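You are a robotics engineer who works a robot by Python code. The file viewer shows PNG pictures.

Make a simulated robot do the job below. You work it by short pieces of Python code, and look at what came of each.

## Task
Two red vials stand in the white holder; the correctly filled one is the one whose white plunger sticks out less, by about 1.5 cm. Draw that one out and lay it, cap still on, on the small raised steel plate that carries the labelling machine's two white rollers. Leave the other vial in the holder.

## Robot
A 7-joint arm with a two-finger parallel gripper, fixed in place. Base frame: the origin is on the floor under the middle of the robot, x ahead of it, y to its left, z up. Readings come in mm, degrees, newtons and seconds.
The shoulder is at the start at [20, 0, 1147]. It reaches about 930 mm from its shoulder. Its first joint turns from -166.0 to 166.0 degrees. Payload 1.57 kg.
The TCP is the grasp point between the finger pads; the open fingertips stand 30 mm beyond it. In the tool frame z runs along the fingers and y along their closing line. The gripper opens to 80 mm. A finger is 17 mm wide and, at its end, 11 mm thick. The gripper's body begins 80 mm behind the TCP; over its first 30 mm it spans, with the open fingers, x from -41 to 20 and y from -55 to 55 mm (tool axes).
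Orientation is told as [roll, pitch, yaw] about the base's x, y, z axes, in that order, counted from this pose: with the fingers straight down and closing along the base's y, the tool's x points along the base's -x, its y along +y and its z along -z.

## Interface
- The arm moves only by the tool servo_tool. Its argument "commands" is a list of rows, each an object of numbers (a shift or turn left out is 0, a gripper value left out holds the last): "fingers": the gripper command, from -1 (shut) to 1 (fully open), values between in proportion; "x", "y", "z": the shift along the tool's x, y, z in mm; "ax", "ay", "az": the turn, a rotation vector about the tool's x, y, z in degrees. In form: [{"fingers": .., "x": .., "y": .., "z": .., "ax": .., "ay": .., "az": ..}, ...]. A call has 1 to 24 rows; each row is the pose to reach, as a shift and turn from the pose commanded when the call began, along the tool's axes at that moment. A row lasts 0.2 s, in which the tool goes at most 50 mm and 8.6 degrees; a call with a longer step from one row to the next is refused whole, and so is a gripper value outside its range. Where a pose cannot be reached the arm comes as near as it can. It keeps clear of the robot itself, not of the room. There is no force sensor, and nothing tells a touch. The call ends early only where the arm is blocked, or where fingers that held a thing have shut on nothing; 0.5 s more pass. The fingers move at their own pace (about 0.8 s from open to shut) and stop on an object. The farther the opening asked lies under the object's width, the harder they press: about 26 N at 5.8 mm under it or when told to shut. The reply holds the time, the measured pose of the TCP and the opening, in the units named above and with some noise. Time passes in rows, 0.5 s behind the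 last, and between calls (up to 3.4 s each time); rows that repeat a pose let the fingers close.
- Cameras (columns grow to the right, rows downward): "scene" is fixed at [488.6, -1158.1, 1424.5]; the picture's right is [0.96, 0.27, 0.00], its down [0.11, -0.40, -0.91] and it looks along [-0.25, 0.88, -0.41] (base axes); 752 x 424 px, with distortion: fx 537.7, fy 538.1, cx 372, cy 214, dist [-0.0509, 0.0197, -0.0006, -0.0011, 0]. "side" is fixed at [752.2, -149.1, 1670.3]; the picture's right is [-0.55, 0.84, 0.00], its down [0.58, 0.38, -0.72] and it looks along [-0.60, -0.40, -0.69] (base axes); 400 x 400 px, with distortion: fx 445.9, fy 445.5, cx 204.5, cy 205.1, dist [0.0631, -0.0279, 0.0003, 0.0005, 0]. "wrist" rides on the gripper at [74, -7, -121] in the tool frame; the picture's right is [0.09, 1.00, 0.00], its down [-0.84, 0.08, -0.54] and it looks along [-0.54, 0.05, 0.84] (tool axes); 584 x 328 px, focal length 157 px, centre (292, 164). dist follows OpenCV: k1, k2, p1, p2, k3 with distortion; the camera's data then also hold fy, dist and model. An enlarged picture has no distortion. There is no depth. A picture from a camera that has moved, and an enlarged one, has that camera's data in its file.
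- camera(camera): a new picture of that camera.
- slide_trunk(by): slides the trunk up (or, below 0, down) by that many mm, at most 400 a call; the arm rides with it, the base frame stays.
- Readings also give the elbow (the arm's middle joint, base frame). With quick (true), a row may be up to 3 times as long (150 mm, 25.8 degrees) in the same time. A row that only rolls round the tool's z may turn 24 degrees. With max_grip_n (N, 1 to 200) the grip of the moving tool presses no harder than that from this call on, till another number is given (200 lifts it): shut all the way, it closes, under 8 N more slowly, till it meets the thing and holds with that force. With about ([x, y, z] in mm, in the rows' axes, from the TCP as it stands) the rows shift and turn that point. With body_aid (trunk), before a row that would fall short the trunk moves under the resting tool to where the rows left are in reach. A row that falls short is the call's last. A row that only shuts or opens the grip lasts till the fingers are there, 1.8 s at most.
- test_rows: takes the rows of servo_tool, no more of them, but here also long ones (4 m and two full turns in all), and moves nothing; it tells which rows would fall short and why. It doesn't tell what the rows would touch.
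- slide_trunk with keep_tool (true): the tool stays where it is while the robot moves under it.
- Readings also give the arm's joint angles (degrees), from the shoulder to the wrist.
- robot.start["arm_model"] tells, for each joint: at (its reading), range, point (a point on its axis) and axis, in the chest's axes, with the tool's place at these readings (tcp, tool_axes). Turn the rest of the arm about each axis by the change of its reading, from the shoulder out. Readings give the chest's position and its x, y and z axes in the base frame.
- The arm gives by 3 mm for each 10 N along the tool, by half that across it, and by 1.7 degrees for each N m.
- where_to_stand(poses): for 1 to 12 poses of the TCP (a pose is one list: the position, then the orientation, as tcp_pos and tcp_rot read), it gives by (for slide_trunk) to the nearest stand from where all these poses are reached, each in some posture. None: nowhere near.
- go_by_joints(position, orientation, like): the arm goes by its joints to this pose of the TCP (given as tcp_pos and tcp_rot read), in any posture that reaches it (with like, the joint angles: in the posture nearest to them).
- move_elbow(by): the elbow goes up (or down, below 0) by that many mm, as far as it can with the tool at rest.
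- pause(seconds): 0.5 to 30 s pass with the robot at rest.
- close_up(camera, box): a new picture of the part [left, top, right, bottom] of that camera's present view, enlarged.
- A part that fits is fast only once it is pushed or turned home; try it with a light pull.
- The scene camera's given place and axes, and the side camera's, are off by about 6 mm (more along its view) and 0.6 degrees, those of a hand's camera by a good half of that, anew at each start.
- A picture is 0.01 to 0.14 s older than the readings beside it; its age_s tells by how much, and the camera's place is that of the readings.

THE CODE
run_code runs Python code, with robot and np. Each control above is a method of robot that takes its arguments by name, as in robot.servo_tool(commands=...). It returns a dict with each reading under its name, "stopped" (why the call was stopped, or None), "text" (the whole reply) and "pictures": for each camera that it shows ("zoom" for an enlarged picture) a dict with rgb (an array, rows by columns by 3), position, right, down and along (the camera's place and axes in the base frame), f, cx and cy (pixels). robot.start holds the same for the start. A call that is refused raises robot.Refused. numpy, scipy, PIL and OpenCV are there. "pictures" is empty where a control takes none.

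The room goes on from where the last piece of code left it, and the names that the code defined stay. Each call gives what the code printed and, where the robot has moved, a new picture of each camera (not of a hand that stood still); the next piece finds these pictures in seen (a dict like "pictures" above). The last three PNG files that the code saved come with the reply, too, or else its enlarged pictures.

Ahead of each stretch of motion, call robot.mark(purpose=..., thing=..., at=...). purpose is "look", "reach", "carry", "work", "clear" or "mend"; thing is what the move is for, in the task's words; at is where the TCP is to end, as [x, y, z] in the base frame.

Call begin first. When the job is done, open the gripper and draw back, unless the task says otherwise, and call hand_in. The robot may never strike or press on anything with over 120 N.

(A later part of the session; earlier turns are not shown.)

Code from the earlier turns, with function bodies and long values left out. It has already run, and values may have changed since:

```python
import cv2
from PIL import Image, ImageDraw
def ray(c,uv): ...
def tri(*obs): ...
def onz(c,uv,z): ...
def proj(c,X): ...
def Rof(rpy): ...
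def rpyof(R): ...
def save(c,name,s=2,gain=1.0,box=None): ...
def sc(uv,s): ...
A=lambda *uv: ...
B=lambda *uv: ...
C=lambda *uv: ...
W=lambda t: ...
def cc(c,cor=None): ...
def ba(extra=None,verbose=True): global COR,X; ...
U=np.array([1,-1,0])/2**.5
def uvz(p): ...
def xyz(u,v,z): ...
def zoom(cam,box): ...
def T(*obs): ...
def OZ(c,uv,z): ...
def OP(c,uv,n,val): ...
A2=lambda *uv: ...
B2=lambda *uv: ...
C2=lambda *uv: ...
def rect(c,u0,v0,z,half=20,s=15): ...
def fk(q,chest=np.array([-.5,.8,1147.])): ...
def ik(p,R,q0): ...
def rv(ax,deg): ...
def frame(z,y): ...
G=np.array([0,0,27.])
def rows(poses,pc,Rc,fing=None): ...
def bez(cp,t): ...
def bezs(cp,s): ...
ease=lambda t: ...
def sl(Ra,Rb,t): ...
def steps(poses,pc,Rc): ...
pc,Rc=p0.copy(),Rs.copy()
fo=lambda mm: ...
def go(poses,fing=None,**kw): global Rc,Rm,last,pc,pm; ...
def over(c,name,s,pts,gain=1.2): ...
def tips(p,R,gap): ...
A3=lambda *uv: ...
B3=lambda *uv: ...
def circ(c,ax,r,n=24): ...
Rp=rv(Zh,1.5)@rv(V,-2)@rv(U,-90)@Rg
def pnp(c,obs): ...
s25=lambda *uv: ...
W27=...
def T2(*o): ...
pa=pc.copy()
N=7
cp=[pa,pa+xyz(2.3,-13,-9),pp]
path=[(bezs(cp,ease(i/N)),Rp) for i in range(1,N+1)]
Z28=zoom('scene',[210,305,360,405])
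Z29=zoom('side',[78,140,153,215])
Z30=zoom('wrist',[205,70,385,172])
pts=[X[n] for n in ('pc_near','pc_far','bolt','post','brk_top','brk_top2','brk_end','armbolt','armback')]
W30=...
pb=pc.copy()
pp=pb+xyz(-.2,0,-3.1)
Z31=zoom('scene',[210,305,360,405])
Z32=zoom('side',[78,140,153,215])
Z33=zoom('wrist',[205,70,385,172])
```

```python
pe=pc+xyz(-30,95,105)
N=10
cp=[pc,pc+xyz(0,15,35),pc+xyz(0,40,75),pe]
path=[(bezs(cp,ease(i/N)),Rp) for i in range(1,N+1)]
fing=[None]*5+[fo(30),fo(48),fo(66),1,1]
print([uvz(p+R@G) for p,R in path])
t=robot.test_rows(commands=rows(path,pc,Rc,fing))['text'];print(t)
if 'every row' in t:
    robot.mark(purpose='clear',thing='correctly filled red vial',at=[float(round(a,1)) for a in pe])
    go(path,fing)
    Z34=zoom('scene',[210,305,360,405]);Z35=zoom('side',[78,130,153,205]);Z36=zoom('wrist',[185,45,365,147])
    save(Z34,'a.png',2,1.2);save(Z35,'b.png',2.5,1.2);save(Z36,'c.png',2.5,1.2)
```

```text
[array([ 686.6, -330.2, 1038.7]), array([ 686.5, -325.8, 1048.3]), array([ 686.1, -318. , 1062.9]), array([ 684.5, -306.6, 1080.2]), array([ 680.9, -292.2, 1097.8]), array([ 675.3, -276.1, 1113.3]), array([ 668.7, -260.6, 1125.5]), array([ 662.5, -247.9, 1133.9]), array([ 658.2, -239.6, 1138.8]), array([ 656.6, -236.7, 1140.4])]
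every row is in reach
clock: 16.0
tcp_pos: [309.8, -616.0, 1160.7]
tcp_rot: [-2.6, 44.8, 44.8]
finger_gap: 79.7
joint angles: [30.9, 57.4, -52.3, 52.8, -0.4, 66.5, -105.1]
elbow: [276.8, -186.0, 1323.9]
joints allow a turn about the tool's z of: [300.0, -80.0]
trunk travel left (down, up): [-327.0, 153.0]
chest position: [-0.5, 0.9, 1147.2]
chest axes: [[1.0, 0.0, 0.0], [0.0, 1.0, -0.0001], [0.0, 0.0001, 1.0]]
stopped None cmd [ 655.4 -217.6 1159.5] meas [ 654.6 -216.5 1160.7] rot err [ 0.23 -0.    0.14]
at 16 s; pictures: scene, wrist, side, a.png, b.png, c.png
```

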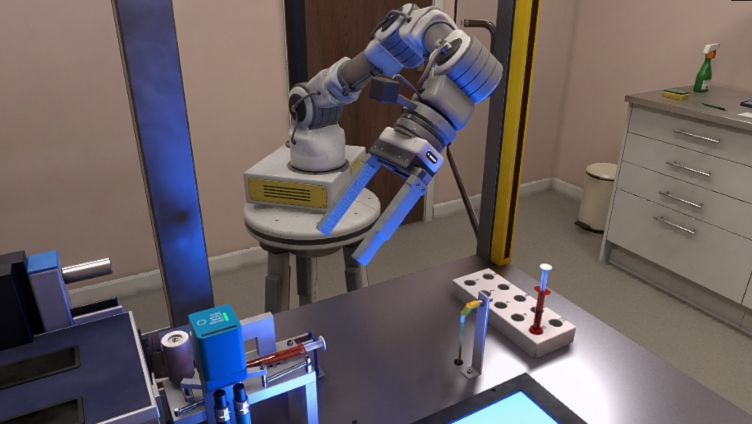

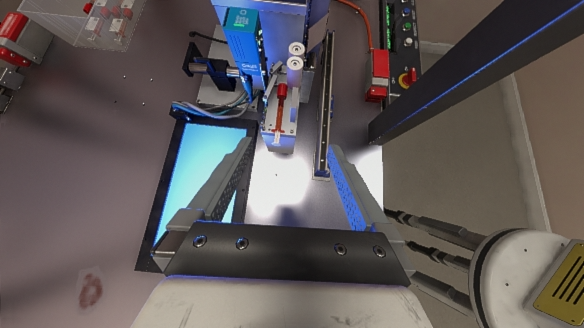

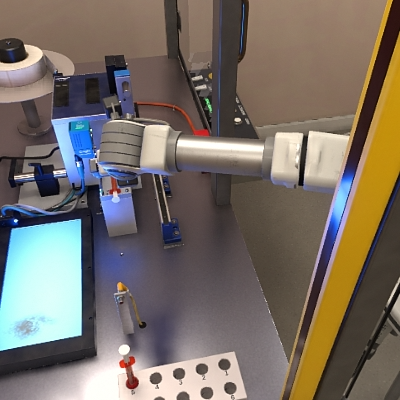

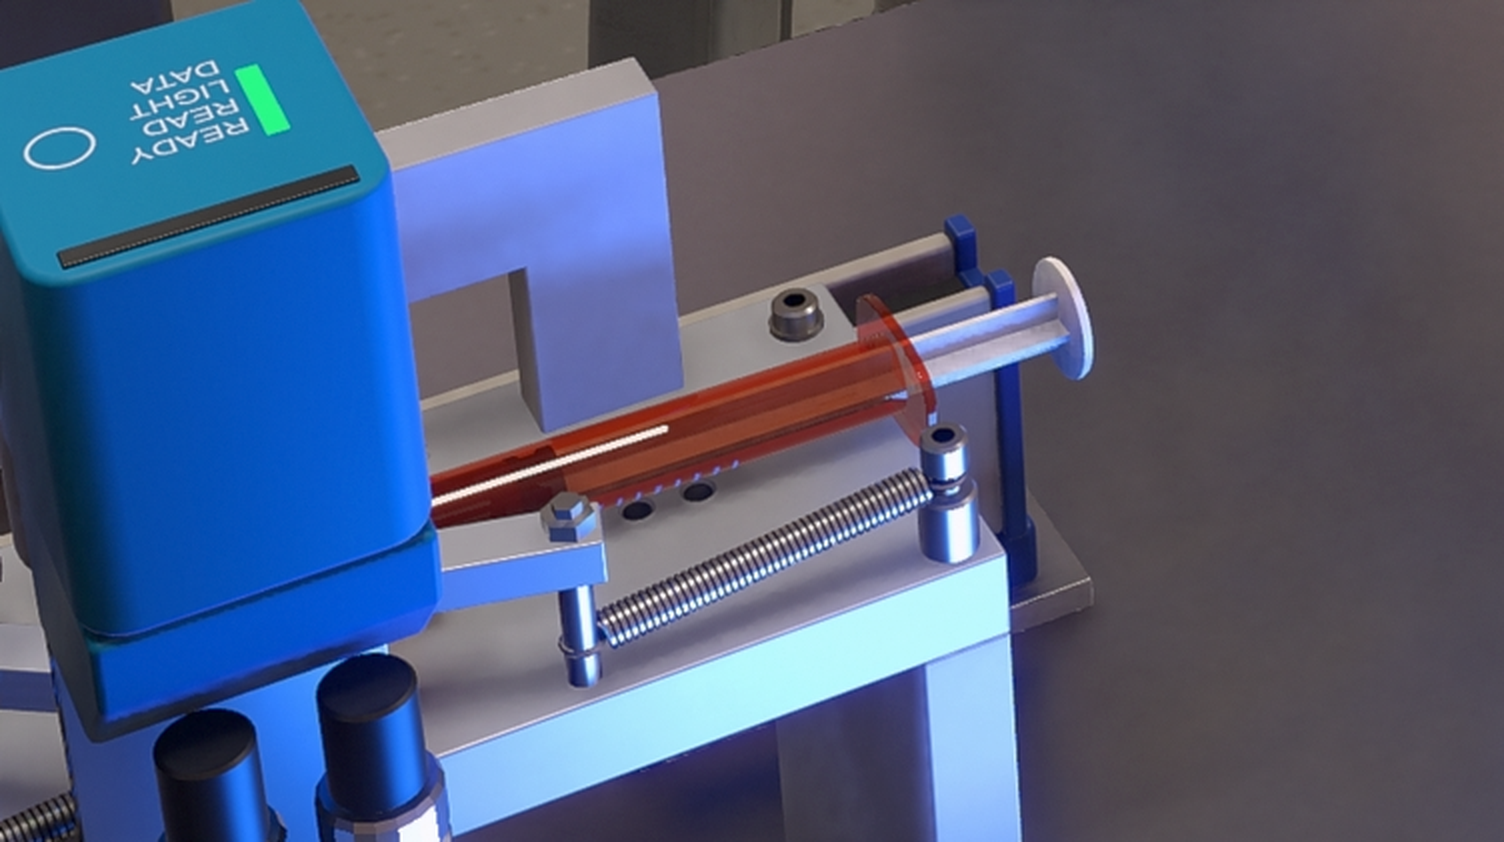

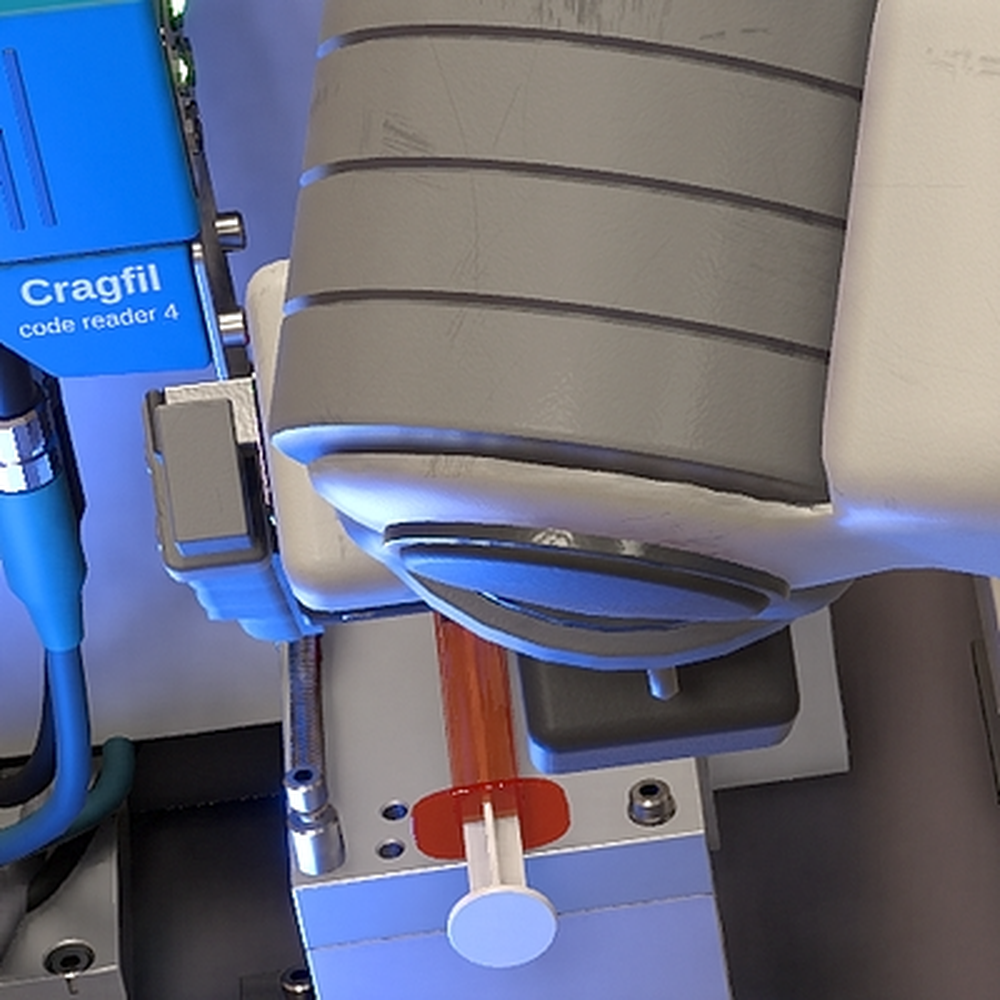

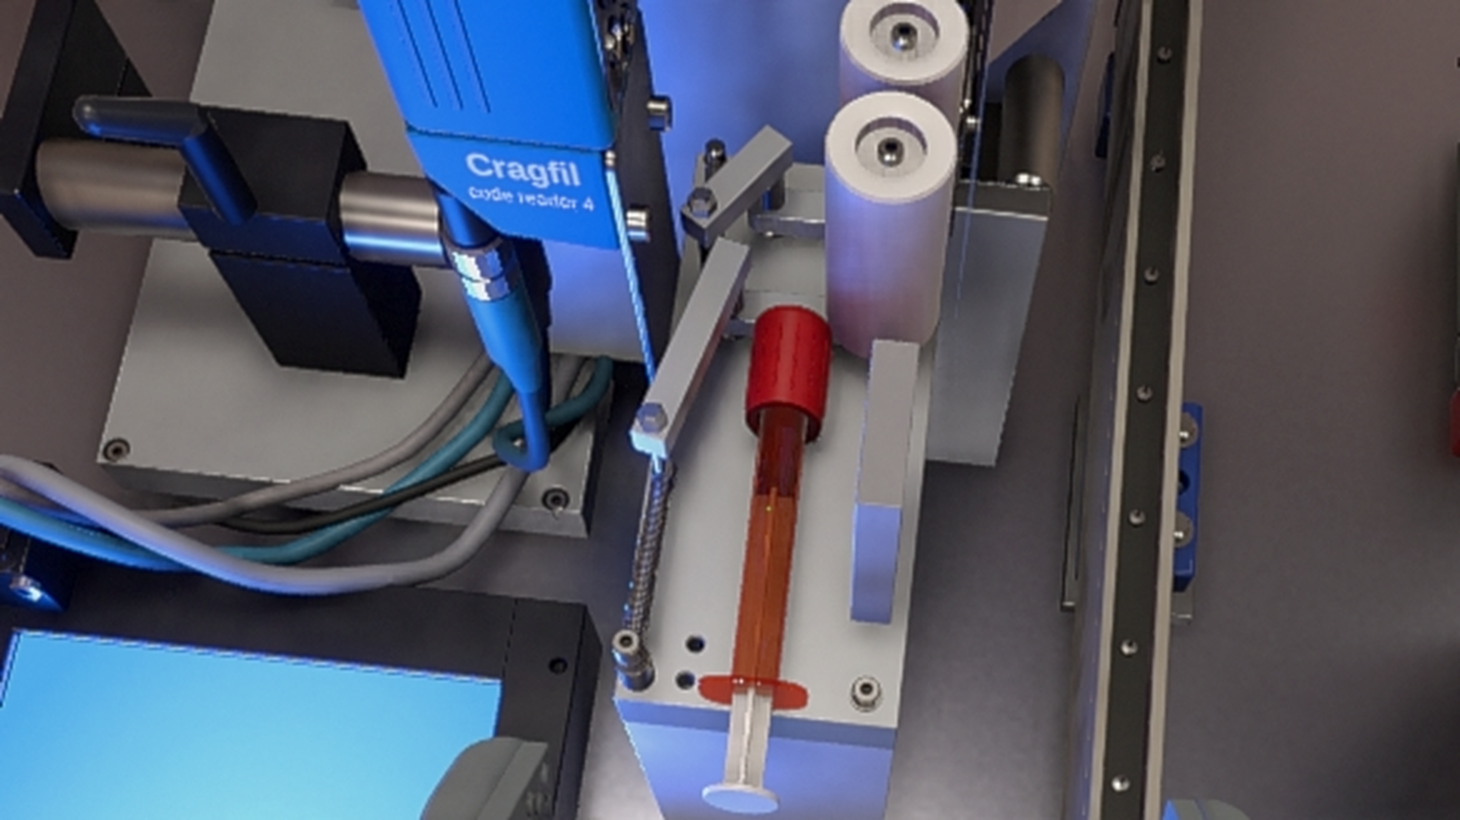

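```python
Za=zoom('scene',[210,305,360,405])
r=robot.pause(seconds=1.0);print(r['clock'])
Zb=zoom('scene',[210,305,360,405])
g=lambda z:cv2.cvtColor(z['rgb'],cv2.COLOR_RGB2GRAY).astype(np.float32)
def cen(z):
    a=g(z)[120:200,510:560];w=np.clip((a-120)/40,0,1);yy,xx=np.indices(a.shape);return round(float((w*xx).sum()/w.sum()),2),round(float((w*yy).sum()/w.sum()),2)
print([cen(z) for z in (Z34,Za,Zb)])
Image.fromarray(np.hstack([z['rgb'][110:250,400:570] for z in (Z34,Za,Zb)])).resize((1530,420),Image.LANCZOS).save('a.png')
save(zoom('scene',[440,230,600,370]),'b.png',1)
```

```text
17.0
[(17.87, 40.07), (17.89, 40.07), (17.88, 40.05)]
at 17 s; pictures: scene, wrist, side, a.png, b.png
```

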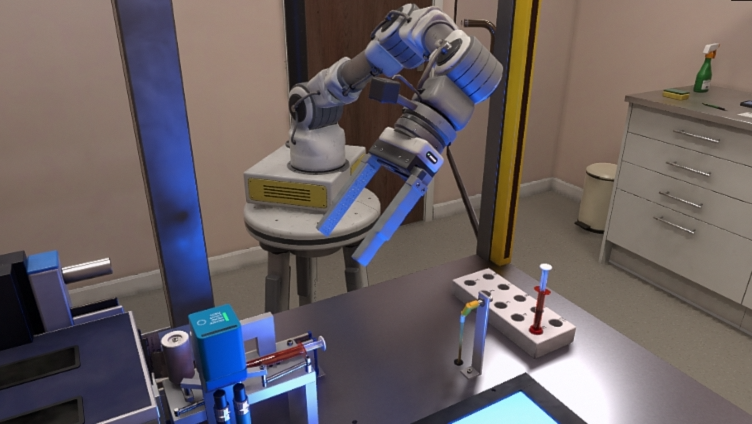

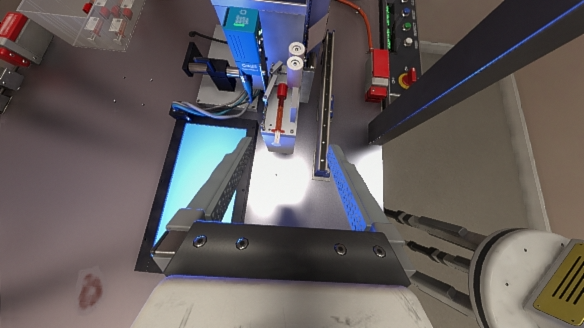

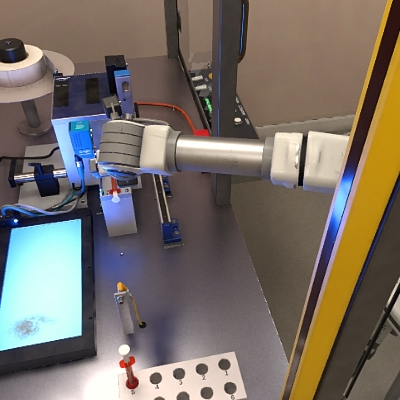

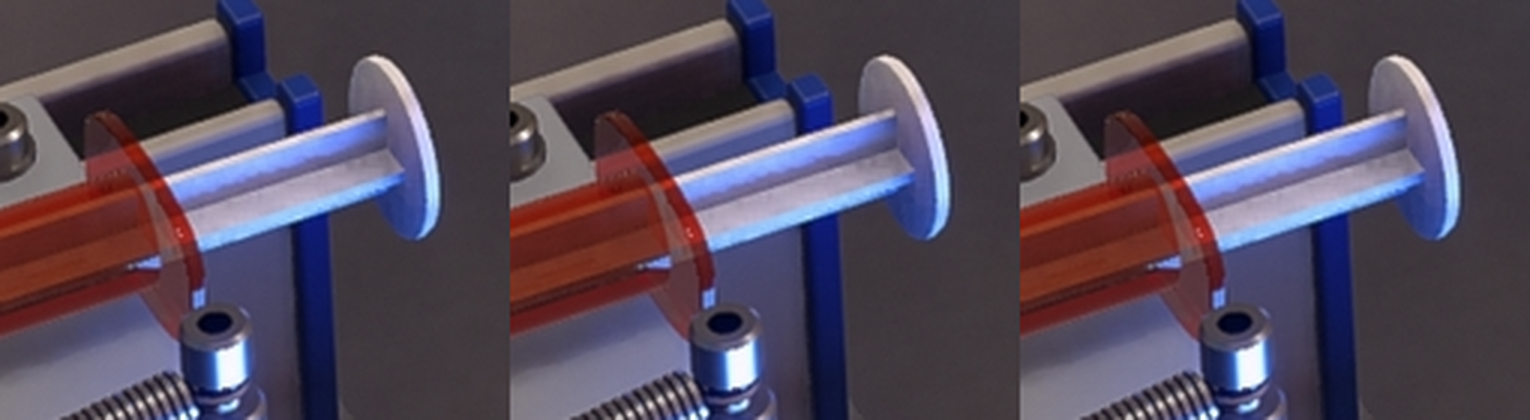

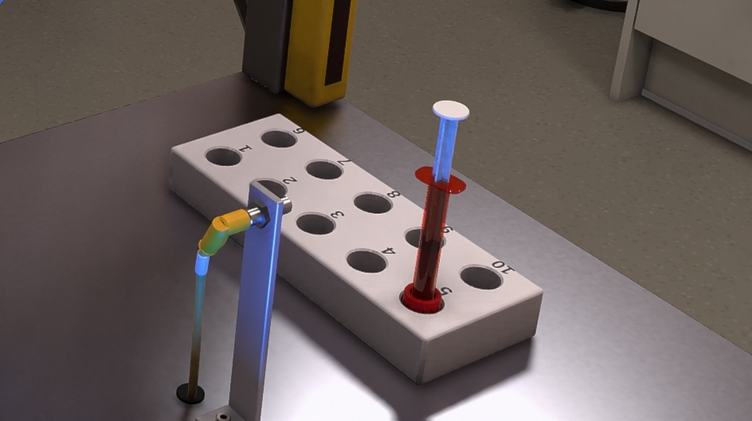

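Request:
hand_in()

```text
Handed in.
```

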